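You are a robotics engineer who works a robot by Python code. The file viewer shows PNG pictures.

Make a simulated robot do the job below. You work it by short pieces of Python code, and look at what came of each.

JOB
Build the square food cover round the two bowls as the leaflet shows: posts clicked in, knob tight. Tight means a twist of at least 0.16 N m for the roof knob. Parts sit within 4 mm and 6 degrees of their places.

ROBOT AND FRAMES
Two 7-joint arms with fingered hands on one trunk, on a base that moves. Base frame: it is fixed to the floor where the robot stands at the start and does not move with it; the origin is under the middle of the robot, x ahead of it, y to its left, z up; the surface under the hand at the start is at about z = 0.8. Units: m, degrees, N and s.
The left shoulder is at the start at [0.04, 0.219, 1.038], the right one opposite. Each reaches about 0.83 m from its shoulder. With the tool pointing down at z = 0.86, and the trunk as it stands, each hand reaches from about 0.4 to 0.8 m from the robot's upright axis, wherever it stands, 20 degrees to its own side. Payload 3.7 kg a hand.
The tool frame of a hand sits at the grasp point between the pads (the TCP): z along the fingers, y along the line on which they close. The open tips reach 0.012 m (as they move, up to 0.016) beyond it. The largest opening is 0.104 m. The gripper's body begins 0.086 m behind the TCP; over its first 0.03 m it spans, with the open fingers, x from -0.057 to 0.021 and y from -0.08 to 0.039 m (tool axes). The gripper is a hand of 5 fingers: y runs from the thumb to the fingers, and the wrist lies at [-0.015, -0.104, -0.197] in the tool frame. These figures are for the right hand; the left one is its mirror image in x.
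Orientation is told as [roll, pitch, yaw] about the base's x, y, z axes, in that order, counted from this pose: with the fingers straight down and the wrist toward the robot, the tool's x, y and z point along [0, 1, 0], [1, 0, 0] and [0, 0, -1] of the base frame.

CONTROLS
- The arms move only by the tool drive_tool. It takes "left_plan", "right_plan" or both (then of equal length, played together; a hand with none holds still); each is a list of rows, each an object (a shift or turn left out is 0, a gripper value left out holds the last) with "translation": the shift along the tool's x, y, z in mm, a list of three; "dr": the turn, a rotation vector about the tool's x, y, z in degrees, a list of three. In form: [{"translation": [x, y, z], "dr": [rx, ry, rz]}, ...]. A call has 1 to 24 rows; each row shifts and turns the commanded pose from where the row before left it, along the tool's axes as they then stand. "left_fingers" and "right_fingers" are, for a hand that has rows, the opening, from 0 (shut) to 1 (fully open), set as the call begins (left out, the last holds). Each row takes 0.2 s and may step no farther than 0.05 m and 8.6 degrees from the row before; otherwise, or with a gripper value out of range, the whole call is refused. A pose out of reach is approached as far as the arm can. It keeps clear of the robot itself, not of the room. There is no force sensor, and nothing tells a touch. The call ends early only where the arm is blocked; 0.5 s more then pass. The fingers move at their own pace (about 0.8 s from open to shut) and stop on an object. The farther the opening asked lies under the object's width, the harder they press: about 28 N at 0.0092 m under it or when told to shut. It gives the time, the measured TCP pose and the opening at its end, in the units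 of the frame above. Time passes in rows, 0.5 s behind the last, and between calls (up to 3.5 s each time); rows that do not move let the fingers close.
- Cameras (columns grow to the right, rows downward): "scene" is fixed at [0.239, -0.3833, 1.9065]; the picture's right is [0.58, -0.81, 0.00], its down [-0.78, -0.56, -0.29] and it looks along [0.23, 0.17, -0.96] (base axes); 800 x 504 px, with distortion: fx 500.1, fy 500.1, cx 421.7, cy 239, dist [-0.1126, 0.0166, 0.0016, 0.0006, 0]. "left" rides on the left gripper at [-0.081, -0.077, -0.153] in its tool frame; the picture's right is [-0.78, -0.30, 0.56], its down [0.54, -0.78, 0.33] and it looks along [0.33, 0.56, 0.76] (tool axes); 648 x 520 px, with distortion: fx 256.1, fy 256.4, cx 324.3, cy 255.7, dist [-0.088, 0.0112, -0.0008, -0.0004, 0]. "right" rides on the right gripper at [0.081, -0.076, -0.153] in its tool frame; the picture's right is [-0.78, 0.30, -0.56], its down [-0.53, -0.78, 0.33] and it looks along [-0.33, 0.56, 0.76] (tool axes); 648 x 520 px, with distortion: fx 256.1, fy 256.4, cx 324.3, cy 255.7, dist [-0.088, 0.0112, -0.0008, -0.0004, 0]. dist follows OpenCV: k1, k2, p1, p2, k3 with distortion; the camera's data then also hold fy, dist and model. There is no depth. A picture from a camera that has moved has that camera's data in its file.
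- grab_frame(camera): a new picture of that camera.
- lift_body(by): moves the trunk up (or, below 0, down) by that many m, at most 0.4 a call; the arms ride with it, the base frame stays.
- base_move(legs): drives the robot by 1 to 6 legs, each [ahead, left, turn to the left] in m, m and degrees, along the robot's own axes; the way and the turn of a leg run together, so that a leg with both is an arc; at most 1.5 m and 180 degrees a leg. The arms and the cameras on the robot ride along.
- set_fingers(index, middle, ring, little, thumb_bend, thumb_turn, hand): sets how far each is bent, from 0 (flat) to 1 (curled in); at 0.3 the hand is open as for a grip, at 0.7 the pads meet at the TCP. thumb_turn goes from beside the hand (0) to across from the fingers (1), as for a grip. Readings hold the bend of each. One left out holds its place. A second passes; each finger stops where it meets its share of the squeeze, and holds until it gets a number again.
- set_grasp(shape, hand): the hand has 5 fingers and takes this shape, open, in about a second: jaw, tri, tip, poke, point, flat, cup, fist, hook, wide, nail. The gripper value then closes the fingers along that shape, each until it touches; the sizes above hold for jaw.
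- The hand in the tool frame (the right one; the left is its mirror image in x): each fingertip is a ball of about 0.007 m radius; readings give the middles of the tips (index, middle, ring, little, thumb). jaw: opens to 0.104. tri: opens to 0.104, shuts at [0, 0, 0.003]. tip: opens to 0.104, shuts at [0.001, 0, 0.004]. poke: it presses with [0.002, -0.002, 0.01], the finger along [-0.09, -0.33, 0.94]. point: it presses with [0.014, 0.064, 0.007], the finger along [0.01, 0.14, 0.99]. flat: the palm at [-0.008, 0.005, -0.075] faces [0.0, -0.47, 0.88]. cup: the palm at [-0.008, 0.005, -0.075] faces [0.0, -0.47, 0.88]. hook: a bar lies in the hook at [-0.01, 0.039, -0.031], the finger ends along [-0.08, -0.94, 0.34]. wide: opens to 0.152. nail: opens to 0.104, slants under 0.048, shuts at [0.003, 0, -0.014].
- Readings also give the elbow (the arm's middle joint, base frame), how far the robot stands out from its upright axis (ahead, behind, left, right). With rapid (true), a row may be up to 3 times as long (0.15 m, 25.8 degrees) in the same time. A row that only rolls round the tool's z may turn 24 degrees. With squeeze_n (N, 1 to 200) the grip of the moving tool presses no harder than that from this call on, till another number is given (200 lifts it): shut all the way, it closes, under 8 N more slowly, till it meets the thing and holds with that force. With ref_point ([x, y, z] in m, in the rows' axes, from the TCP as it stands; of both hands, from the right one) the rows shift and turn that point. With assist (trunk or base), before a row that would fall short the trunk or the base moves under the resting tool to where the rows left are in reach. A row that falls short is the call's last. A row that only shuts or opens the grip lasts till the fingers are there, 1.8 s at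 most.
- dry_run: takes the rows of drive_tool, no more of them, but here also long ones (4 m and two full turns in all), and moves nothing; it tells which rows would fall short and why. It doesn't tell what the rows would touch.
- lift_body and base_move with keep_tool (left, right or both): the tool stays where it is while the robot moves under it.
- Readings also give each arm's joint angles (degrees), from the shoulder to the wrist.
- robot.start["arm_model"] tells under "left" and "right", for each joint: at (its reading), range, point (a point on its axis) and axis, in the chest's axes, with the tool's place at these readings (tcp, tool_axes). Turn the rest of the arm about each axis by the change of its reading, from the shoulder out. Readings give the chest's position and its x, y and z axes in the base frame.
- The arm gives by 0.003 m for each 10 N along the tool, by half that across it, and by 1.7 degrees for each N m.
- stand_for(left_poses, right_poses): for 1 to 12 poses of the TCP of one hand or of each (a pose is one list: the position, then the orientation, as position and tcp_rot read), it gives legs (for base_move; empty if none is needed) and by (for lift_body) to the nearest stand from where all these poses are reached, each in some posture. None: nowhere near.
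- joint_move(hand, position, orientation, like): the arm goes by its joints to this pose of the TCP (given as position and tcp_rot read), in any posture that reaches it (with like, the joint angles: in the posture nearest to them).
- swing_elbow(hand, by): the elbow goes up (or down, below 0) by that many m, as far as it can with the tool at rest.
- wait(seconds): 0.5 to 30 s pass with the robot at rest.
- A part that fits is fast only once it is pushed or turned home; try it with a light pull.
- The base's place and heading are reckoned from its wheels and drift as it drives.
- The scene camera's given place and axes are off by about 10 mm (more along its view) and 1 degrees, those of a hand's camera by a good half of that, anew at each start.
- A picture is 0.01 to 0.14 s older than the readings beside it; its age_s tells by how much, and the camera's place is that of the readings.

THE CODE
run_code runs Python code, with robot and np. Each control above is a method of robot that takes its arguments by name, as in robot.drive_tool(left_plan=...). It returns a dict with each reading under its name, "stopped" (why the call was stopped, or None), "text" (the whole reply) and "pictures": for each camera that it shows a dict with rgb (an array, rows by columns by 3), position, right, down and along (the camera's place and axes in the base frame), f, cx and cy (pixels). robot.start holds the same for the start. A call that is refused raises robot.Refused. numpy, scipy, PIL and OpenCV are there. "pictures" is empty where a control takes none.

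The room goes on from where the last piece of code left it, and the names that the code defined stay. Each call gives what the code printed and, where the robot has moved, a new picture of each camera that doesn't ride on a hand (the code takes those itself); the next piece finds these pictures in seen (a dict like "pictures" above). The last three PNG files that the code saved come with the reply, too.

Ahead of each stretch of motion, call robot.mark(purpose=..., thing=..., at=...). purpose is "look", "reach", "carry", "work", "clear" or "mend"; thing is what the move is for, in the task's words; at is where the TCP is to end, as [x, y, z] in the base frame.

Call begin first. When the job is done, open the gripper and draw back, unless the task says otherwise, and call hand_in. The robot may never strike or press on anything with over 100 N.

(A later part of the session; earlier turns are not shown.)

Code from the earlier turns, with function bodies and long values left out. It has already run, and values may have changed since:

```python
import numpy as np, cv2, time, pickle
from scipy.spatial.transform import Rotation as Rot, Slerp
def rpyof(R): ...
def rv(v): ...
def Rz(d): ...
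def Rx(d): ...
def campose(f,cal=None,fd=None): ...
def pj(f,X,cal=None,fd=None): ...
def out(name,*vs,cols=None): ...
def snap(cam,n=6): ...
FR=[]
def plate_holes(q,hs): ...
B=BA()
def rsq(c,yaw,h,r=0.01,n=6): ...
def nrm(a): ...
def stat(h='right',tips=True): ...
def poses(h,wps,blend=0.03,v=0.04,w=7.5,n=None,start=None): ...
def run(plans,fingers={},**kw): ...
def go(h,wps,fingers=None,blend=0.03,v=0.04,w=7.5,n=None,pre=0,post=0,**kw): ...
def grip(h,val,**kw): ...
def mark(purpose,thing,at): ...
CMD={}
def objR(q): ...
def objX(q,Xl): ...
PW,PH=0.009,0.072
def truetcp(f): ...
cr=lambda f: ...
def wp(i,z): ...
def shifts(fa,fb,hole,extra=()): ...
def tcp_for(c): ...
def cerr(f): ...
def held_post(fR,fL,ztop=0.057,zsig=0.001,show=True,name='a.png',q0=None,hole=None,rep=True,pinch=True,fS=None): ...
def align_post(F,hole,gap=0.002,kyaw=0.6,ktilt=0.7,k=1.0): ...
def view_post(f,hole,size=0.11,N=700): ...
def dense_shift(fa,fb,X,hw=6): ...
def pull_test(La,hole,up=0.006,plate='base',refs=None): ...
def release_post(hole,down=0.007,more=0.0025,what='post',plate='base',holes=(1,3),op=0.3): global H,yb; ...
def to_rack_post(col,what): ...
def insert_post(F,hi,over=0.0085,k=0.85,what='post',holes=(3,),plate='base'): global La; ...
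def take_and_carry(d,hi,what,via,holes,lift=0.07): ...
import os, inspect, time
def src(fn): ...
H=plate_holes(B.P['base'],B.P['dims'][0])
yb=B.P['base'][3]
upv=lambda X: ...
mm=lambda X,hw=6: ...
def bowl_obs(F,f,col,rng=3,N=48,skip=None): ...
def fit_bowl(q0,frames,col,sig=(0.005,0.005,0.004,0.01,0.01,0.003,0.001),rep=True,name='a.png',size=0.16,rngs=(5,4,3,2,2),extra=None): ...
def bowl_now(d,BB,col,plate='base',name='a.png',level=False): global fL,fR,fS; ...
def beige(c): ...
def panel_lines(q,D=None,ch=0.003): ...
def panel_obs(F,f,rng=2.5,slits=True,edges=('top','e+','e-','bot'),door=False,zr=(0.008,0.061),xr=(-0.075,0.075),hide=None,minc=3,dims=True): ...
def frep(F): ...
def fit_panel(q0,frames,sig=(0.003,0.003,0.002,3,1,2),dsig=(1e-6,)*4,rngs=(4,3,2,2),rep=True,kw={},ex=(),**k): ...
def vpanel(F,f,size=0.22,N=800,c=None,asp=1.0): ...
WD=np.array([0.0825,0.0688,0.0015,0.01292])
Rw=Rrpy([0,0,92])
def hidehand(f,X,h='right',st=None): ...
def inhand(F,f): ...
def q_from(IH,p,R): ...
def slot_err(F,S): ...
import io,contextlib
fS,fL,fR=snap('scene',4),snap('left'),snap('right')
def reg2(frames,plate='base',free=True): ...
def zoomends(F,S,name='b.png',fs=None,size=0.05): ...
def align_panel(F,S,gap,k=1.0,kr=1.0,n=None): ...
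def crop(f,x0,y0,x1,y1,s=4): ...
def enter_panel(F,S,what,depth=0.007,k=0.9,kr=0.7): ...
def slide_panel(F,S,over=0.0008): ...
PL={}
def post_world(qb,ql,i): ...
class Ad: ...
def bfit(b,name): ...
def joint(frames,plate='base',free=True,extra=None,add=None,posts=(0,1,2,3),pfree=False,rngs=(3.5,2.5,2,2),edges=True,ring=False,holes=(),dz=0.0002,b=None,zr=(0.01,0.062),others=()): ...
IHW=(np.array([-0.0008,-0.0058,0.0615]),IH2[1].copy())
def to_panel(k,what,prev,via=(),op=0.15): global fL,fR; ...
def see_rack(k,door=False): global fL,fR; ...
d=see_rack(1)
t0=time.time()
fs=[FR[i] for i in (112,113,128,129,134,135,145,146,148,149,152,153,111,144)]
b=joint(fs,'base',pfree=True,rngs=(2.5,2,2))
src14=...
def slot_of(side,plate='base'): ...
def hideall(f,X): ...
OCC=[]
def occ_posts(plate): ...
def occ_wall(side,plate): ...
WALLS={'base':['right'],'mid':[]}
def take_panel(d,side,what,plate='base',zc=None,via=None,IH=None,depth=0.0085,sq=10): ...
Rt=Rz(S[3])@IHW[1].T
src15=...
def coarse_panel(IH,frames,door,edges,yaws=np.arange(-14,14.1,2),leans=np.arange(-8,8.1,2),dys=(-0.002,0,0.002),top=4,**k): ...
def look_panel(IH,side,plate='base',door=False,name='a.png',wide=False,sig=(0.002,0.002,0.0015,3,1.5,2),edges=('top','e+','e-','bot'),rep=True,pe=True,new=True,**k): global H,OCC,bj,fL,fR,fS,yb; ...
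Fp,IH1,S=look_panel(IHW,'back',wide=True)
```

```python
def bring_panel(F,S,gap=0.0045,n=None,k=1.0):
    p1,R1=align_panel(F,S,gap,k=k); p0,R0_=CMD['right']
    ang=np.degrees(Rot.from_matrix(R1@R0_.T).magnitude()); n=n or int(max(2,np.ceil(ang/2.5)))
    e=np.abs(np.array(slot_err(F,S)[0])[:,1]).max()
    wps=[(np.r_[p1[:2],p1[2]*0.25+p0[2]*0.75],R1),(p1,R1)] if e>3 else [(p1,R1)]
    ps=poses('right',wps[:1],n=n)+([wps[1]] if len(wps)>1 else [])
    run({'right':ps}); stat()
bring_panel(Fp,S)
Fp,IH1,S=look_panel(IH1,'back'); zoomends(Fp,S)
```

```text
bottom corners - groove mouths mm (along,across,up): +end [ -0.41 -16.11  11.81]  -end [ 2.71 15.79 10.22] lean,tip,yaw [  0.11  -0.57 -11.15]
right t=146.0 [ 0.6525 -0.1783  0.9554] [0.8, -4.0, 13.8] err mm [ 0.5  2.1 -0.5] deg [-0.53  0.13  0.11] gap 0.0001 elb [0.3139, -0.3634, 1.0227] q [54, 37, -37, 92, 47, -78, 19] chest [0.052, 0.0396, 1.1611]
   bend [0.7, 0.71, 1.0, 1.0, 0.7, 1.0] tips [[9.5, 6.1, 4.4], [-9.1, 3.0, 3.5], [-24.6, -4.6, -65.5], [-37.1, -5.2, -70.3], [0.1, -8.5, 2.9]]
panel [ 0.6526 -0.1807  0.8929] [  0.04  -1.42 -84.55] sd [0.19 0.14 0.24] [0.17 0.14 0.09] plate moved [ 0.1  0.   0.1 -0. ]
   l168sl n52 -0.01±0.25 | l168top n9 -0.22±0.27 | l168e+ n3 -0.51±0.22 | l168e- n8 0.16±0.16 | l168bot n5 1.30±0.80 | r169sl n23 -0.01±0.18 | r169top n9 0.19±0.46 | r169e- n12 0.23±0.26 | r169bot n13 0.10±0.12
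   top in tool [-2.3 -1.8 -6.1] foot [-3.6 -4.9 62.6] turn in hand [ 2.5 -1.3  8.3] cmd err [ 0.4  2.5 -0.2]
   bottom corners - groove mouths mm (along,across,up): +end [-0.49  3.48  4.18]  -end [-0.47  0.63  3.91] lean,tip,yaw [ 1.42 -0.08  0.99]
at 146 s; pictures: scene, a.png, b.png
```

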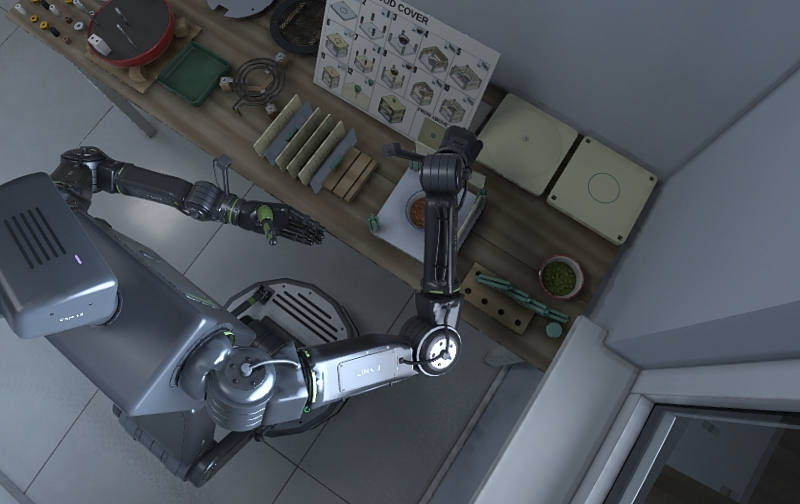

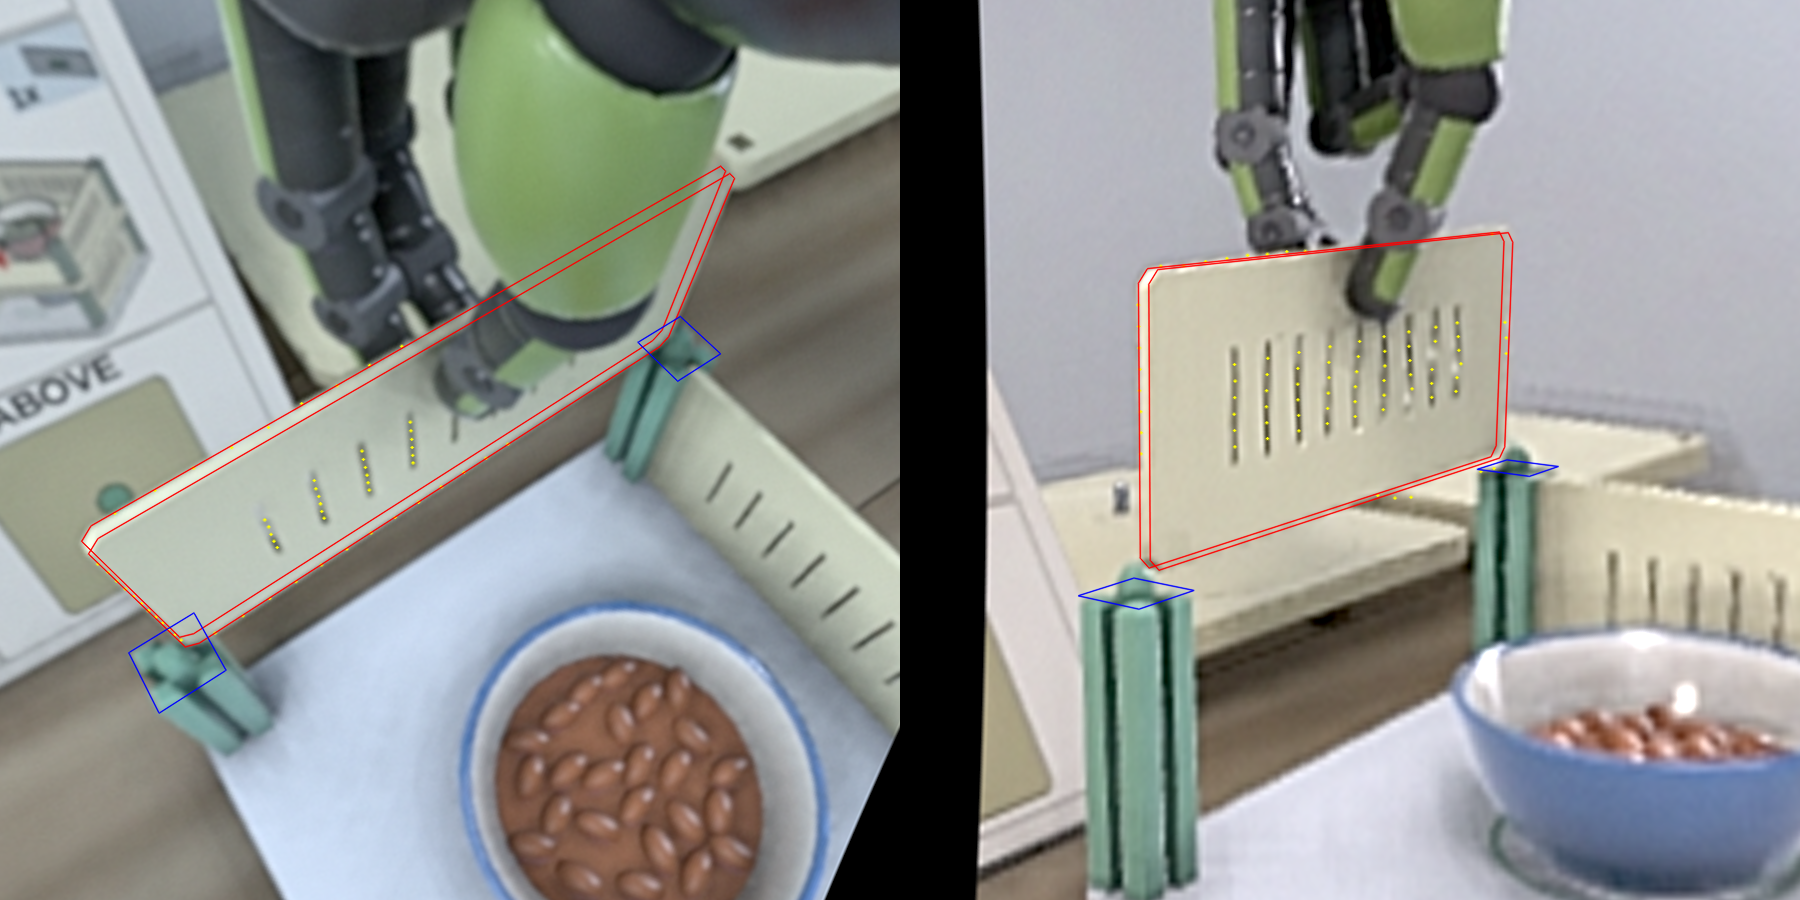

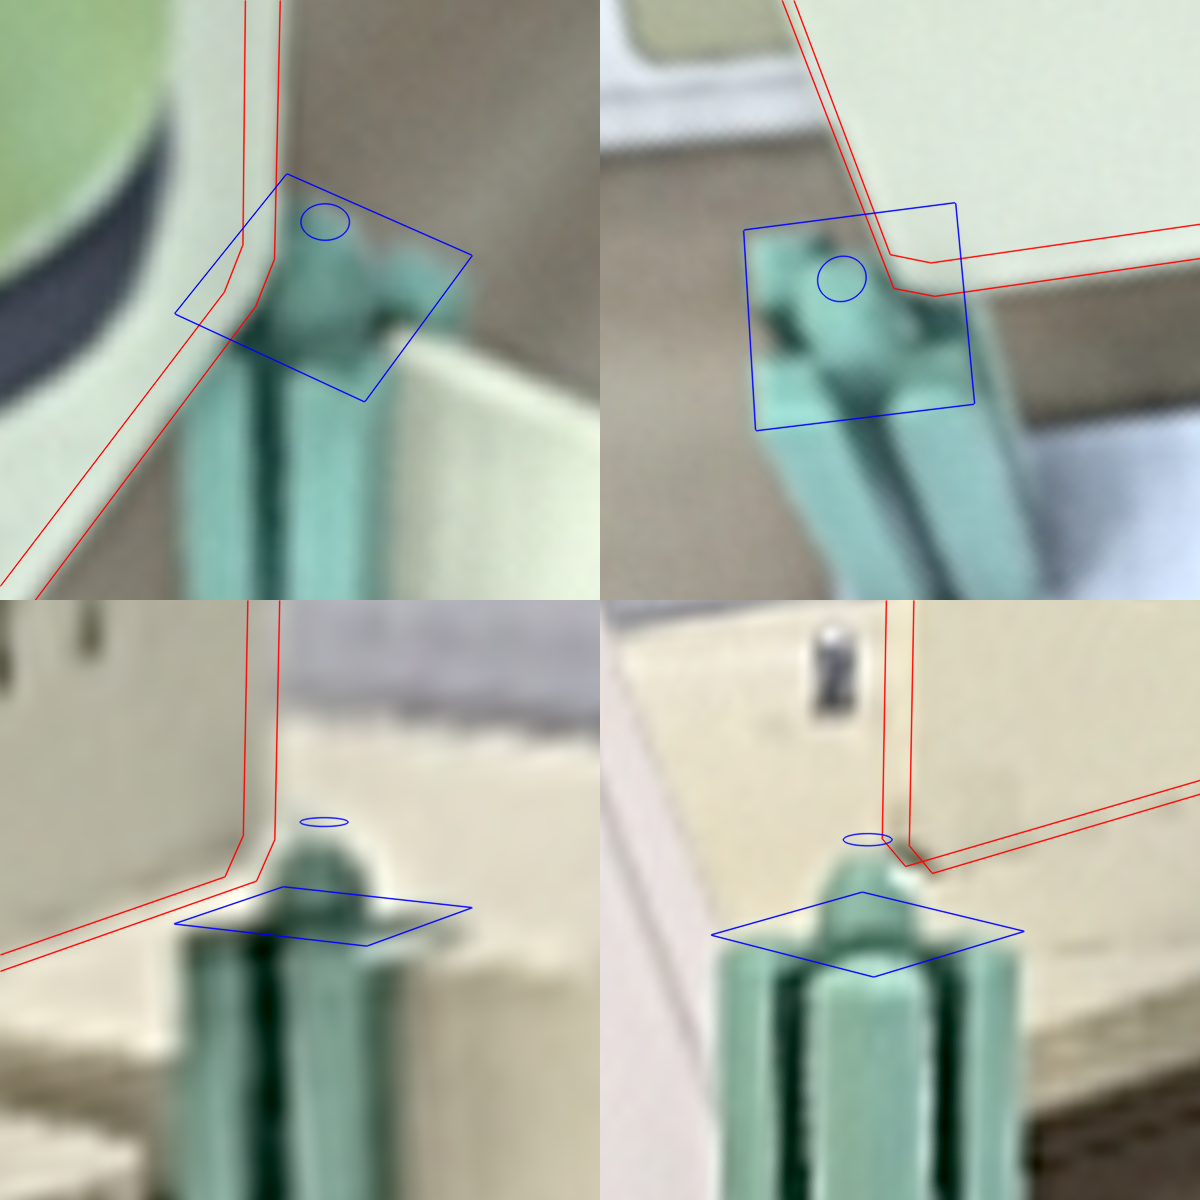

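```python
p1,R1=align_panel(Fp,S,0.003,k=1.0,kr=0.85)
print(p1-CMD['right'][0],rpyof(R1))
go('right',[(p1,R1)],n=2); stat()
Fp,IH1,S=look_panel(IH1,'back'); zoomends(Fp,S)
```

```text
[-0.0007 -0.0006 -0.001 ] [ 1.535  -3.0689 12.7998]
right t=146.7 [ 0.654  -0.1782  0.954 ] [1.6, -3.0, 12.9] err mm [ 2.6  2.8 -0.9] deg [0.05 0.08 0.1 ] gap 0.0001 elb [0.3143, -0.3592, 1.0235] q [55, 37, -37, 91, 47, -78, 20] chest [0.0519, 0.0395, 1.1611]
   bend [0.7, 0.71, 1.0, 1.0, 0.7, 1.0] tips [[9.5, 6.1, 4.4], [-9.1, 3.0, 3.5], [-24.6, -4.6, -65.5], [-37.1, -5.2, -70.3], [0.1, -8.5, 2.9]]
panel [ 0.6513 -0.181   0.8921] [  0.26  -0.39 -85.32] sd [0.19 0.13 0.23] [0.15 0.14 0.09] plate moved [ 0. -0. -0. -0.]
   l171sl n52 -0.00±0.24 | l171top n11 -0.19±0.28 | l171e+ n5 -0.51±0.07 | l171e- n8 0.21±0.16 | l171bot n5 0.09±0.68 | r172sl n23 -0.20±0.17 | r172top n8 0.16±0.41 | r172e- n11 0.30±0.23 | r172bot n13 0.08±0.09
   top in tool [-2.5 -2.9 -7.2] foot [-4.2 -6.  61.5] turn in hand [ 2.5 -1.6  8.2] cmd err [ 2.1  3.  -1. ]
   bottom corners - groove mouths mm (along,across,up): +end [-0.29  1.08  2.91]  -end [-0.28  0.43  3.56] lean,tip,yaw [0.41 0.23 0.22]
at 147 s; pictures: scene, a.png, b.png
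```

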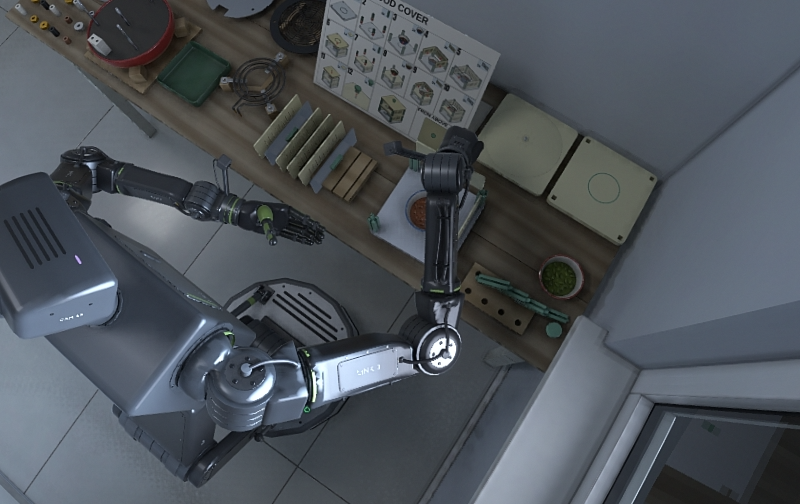

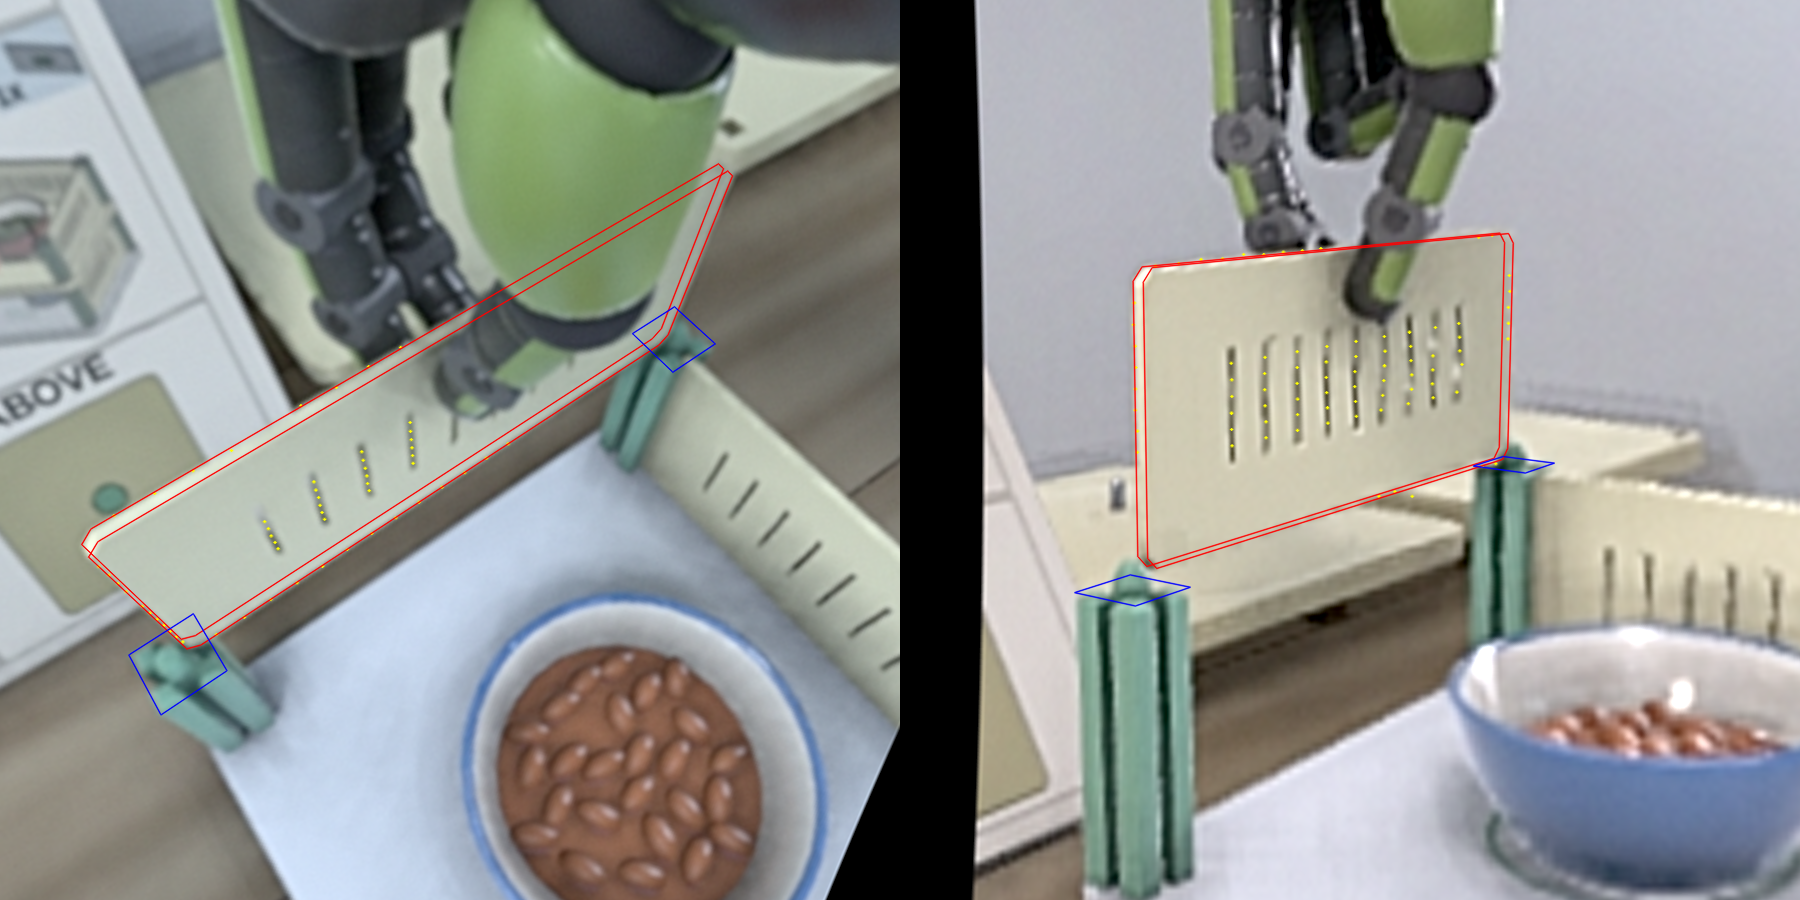

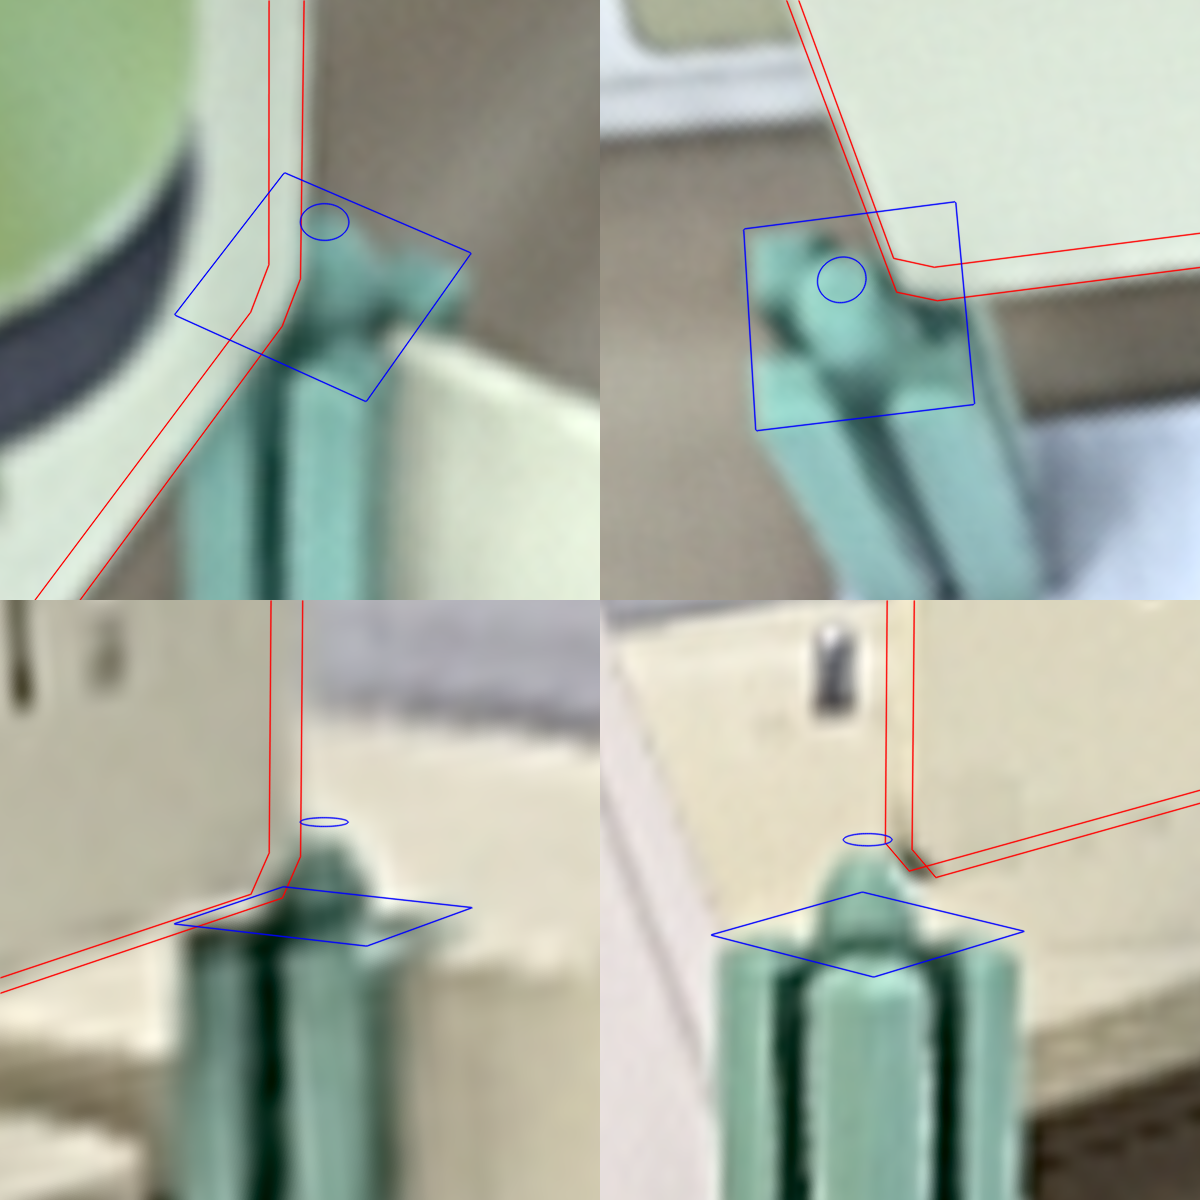

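```python
def enter_and_slide(F,IH,S,side,what,plate='base',door=False,**k):
    enter_panel(F,S,what,depth=0.008,k=1.0)
    F,IH2,S=look_panel(IH,side,plate,door=door,zr=(0.014,0.061),name='b.png',**k)
    e,rr=slot_err(F,S); e=np.array(e)
    if e[:,2].max()>-0.005 or np.abs(e[:,1]).max()>0.002: print('NOT IN'); zoomends(F,S,'c.png'); return False,F,IH2,S
    slide_panel(F,S)
    F,IH2,S=look_panel(IH2,side,plate,door=door,edges=('top','bot'),**k)
    return True,F,IH2,S
ok,Fp,IH2,S=enter_and_slide(Fp,IH1,S,'back','second wall')
```

```text
right t=147.8 [ 0.6511 -0.1795  0.9435] [1.4, -2.4, 13.0] err mm [ 0.2  1.7 -0.2] deg [-0.1   0.35  0.35] gap 0.0001 elb [0.3111, -0.3589, 1.0199] q [54, 36, -38, 91, 46, -78, 20] chest [0.0519, 0.0394, 1.1611]
panel [ 0.6505 -0.1821  0.8816] [ -0.39  -0.02 -85.39] sd [0.19 0.15 0.24] [0.16 0.14 0.09] plate moved [-0.1 -0.   0.1 -0. ]
   l174sl n54 -0.00±0.24 | l174top n10 -0.10±0.40 | l174e+ n5 -0.29±0.10 | l174e- n6 0.15±0.07 | l174bot n4 -0.27±0.07 | r175sl n24 -0.13±0.13 | r175top n9 0.16±0.37 | r175e- n9 0.57±0.23 | r175bot n12 0.10±0.07
   top in tool [-2.4  0.4 -7.2] foot [-4.6 -2.5 61.5] turn in hand [ 2.3 -2.   8.3] cmd err [-1.2  2.  -0.4]
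   bottom corners - groove mouths mm (along,across,up): +end [ 0.73  0.22 -6.73]  -end [ 0.74 -0.26 -7.87] lean,tip,yaw [-0.01 -0.39  0.17]
   bottom corners - groove mouths mm (along,across,up): +end [ 0.73  0.22 -6.73]  -end [ 0.74 -0.26 -7.87] lean,tip,yaw [-0.01 -0.39  0.17]
right t=149.5 [ 0.6504 -0.1802  0.8812] [1.5, -2.7, 12.9] err mm [-0.5  1.   1.5] deg [0.06 0.08 0.25] gap 0.0001 elb [0.2953, -0.3568, 0.9949] q [47, 36, -39, 89, 43, -70, 19] chest [0.0515, 0.0397, 1.1611]
   bend [0.7, 0.71, 1.0, 1.0, 0.7, 1.0] tips [[9.5, 6.1, 4.4], [-9.1, 3.0, 3.5], [-24.6, -4.6, -65.5], [-37.1, -5.2, -70.3], [0.1, -8.5, 2.9]]
panel [ 0.6502 -0.1817  0.8186] [  0.05  -0.85 -86.  ] sd [0.37 0.22 0.32] [0.27 0.31 0.15] plate moved [ 1.  -0.   0.1  0. ]
   l177sl n51 -0.09±0.26 | l177top n4 -0.58±0.23 | l177bot n13 0.11±0.17 | r178sl n24 0.06±0.20 | r178top n9 0.08±0.12
   top in tool [-2.3 -0.2 -6. ] foot [-4.2 -2.5 62.7] turn in hand [ 1.7 -1.7  8.9] cmd err [-1.8  1.9  1.8]
   bottom corners - groove mouths mm (along,across,up): +end [  0.23  -1.94 -70.37]  -end [  0.23  -0.55 -70.39] lean,tip,yaw [ 0.85 -0.01 -0.48]
at 149 s; pictures: scene, b.png, a.png
```

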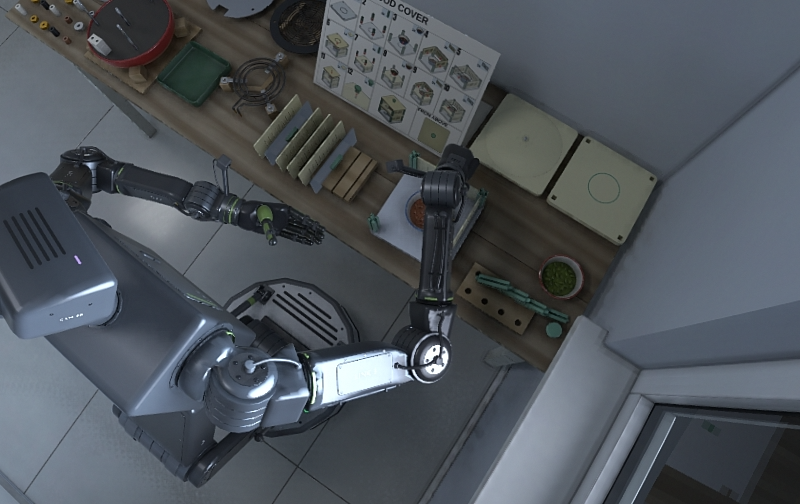

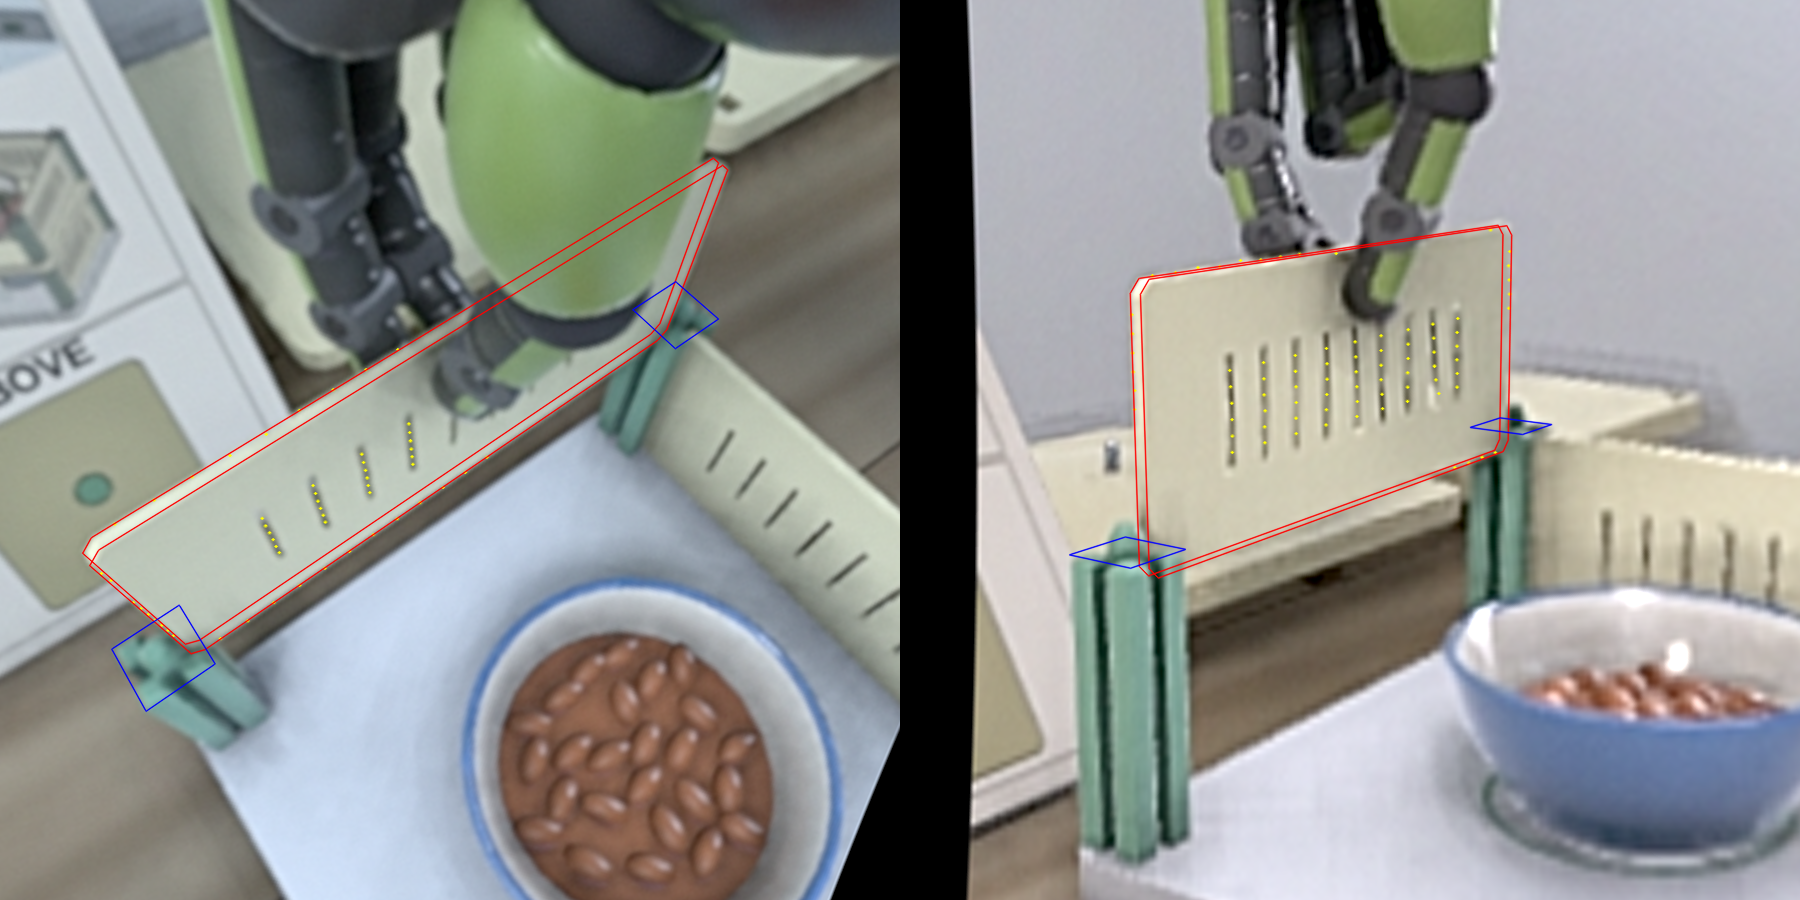

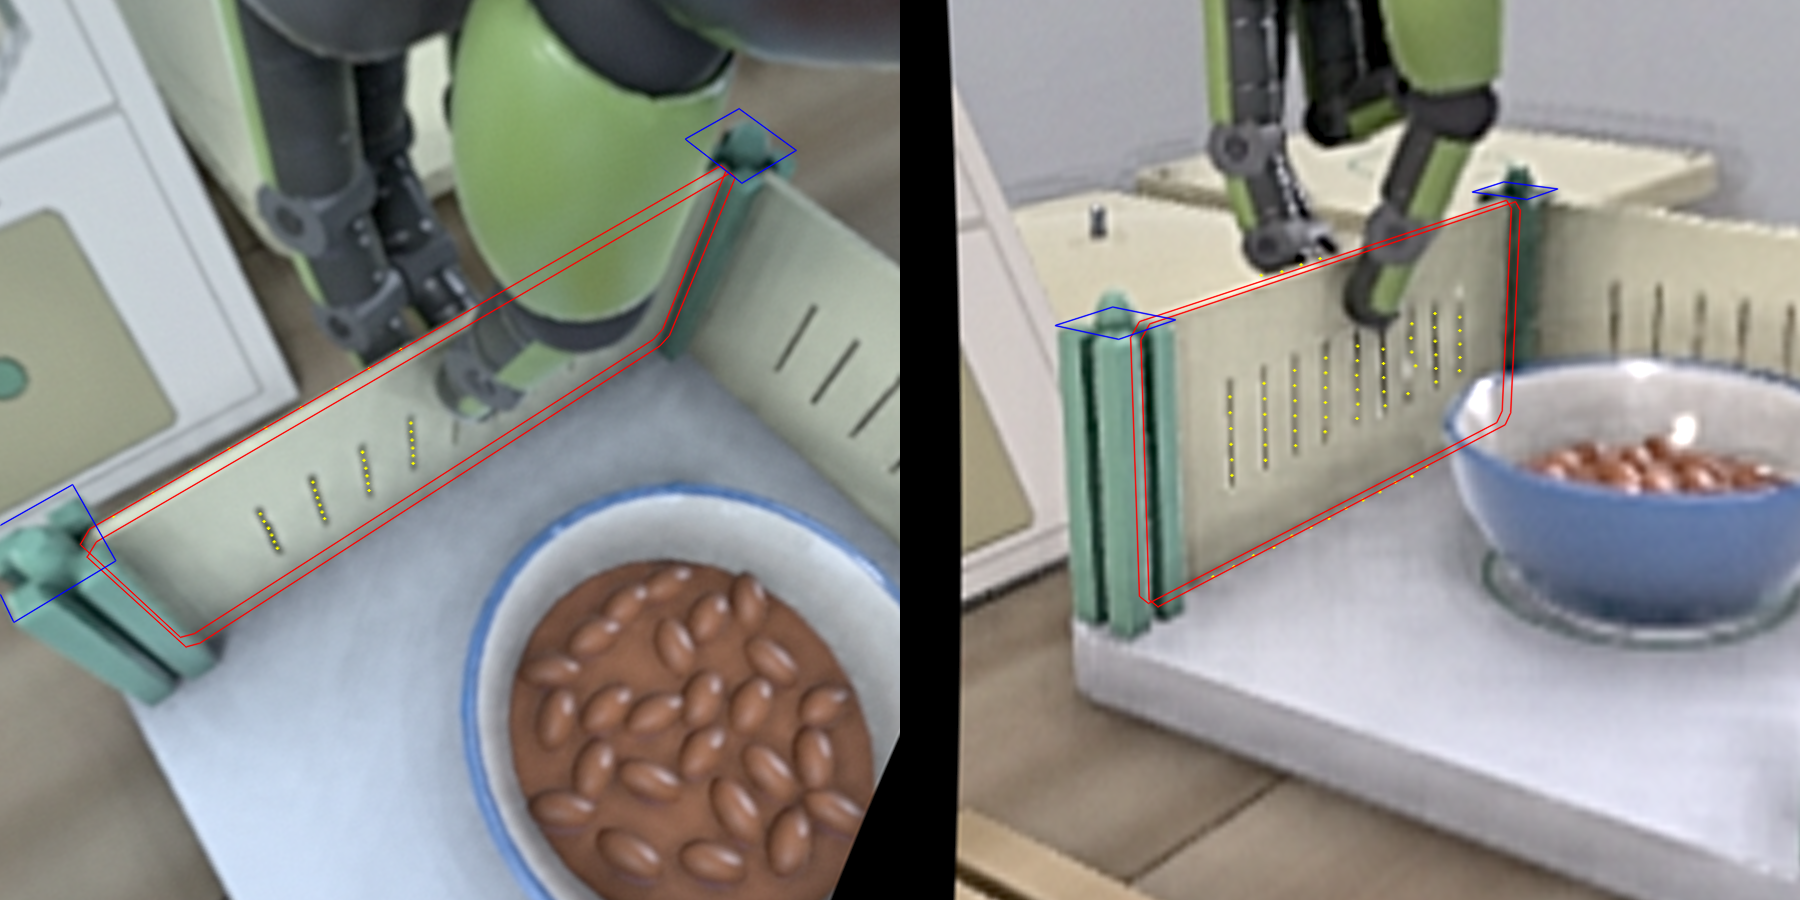

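```python
WALLS['base']=['right','back']
s9=open('lib9.py').read(); s9=s9[:s9.index('def post_obs2')]
s9=s9.replace("        B.obs.pop((f['id'],name+tag+str(k)),None)","        ok&=~hideocc(f,X)\n        B.obs.pop((f['id'],name+tag+str(k)),None)")
def hideocc(f,X):
    pos=campose(f)[0]; X=np.asarray(X); hid=np.zeros(len(X),bool)
    for c,R,hs in OCC:
        o=R.T@(pos-c); D=(X-c)@R-o
        with np.errstate(all='ignore'):
            t1=(-hs-o)/D; t2=(hs-o)/D
        lo=np.minimum(t1,t2).max(1); hi=np.maximum(t1,t2).min(1); hid|=(lo<hi)&(lo<0.995)&(hi>0)
    return hid
open('lib16.py','w').write(s9); exec(s9)
OCC=occ_posts('base')+[occ_wall(s,'base') for s in WALLS['base']]
joint([fS,fL,fR],'base'); print(B.P['base'])
hov=to_panel(3,'third wall','second wall',op=0.14)
d=see_rack(3)
```

```text
[ 0.5651 -0.1881  0.8185  4.5405]
right t=154.5 [0.5391 0.0966 0.8939] [0.1, 0.3, 92.0] err mm [-0.5  0.6 -0.7] deg [-0.3   0.09 -0.  ] gap 0.0155 elb [0.3677, -0.2169, 1.0119] q [59, 9, -54, 77, 75, -80, -39] chest [0.0529, 0.0404, 1.1613]
   bend [0.65, 0.65, 0.95, 0.96, 0.64, 1.0] tips [[8.3, 13.5, 3.7], [-8.8, 14.1, 4.4], [-24.9, -7.6, -56.0], [-37.2, -7.7, -62.2], [-0.1, -16.4, 3.7]]
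panel [0.5416 0.0975 0.806 ] [0.08 0.01 1.83] sd [0.09 0.19 0.26] [0.17 0.09 0.19] 
   r179sl n28 -0.00±0.19 | r179top n10 -0.05±0.30 | r179e- n12 0.05±0.08
top in tool [-2.5935  0.8572 19.129 ] cmd err [-0.507   0.5934 -0.745 ]
at 154 s; pictures: scene, a.png
```

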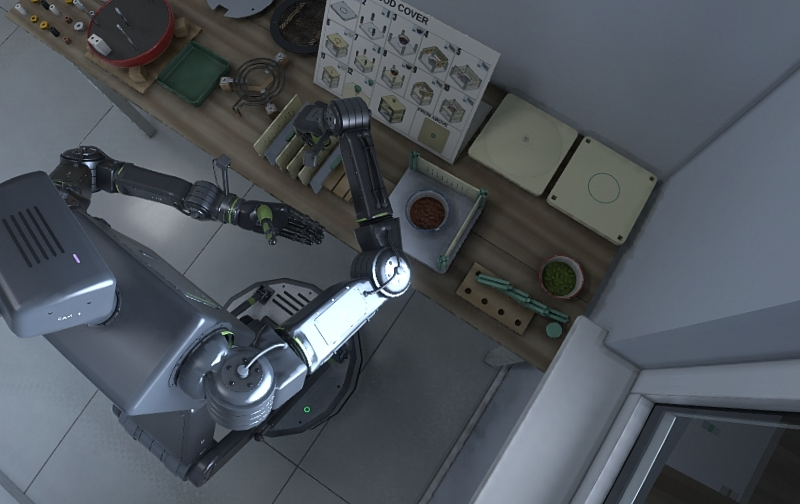

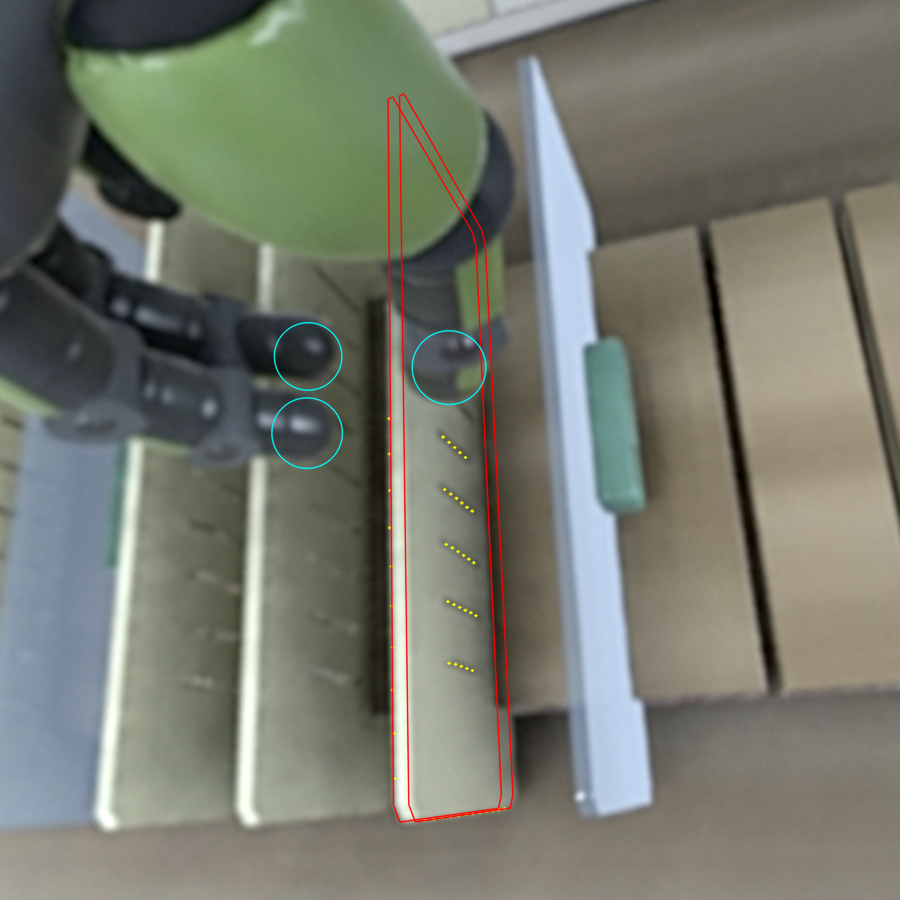

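```python
B.P['base'][2]=0.8182
R00=Rw.T@Rz(2)
def ih(lean=3.8,yaw=0,top=(-0.001,-0.0012,-0.0078)):
    R=rv(np.radians([lean,0,yaw]))@R00; return (np.array(top)-R@[0,0,WD[1]],R)
IHW=ih(); print(IHW[0])
take_panel(d,'left','third wall')
Fp,IH1,S=look_panel(IHW,'left',wide=True); zoomends(Fp,S)
```

```text
[-0.001  -0.0058  0.0608]
right t=156.7 [0.5413 0.0991 0.8669] [0.2, 0.3, 92.0] err mm [-0.3  1.1 -0.1] deg [-0.31  0.19 -0.  ] gap 0.0 elb [0.3622, -0.2066, 1.0007] q [57, 9, -54, 75, 74, -78, -42] chest [0.0532, 0.0403, 1.1622]
   bend [0.7, 0.7, 0.96, 0.97, 0.7, 1.0] tips [[8.9, 6.8, 4.6], [-9.4, 5.6, 3.3], [-25.1, -6.6, -57.2], [-36.6, -8.2, -62.9], [-0.3, -6.2, 3.1]]
right t=159.9 [ 0.5563 -0.0975  0.9617] [0.1, -3.5, 94.4] err mm [-0.9  2.4 -0.1] deg [-0.31  0.08 -0.13] gap 0.0 elb [0.3376, -0.3324, 1.0384] q [60, 31, -39, 81, 92, -94, -54] chest [0.0525, 0.0401, 1.1604]
   bend [0.7, 0.7, 1.0, 1.0, 0.7, 1.0] tips [[9.1, 4.9, 3.0], [-9.4, 5.6, 3.3], [-25.2, -4.8, -65.1], [-36.6, -6.8, -69.7], [-0.3, -6.2, 3.1]]
panel [ 0.5538 -0.0967  0.9009] [0.78 1.43 2.32] sd [0.4  0.19 0.22] [0.14 0.11 0.1 ] plate moved [-1.1  0.2 -0.2 -0.1]
   l181sl n54 -0.00±0.13 | l181top n13 0.31±0.53 | l181e+ n9 0.10±0.12 | l181e- n6 0.20±0.16 | l181bot n14 -0.01±0.47 | r182sl n27 -0.02±0.25 | r182top n9 0.09±0.11 | r182e- n12 0.29±0.13 | r182bot n12 0.09±0.09
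   top in tool [-2.2  2.4 -8. ] foot [-0.8 -0.7 60.7] turn in hand [2.6 1.1 2.1] cmd err [-3.8  0.2 -0.2]
   bottom corners - groove mouths mm (along,across,up): +end [-3.28  1.85 10.4 ]  -end [-3.12  7.98 14.44] lean,tip,yaw [ 0.87  1.38 -2.14]
at 160 s; pictures: scene, a.png, b.png
```

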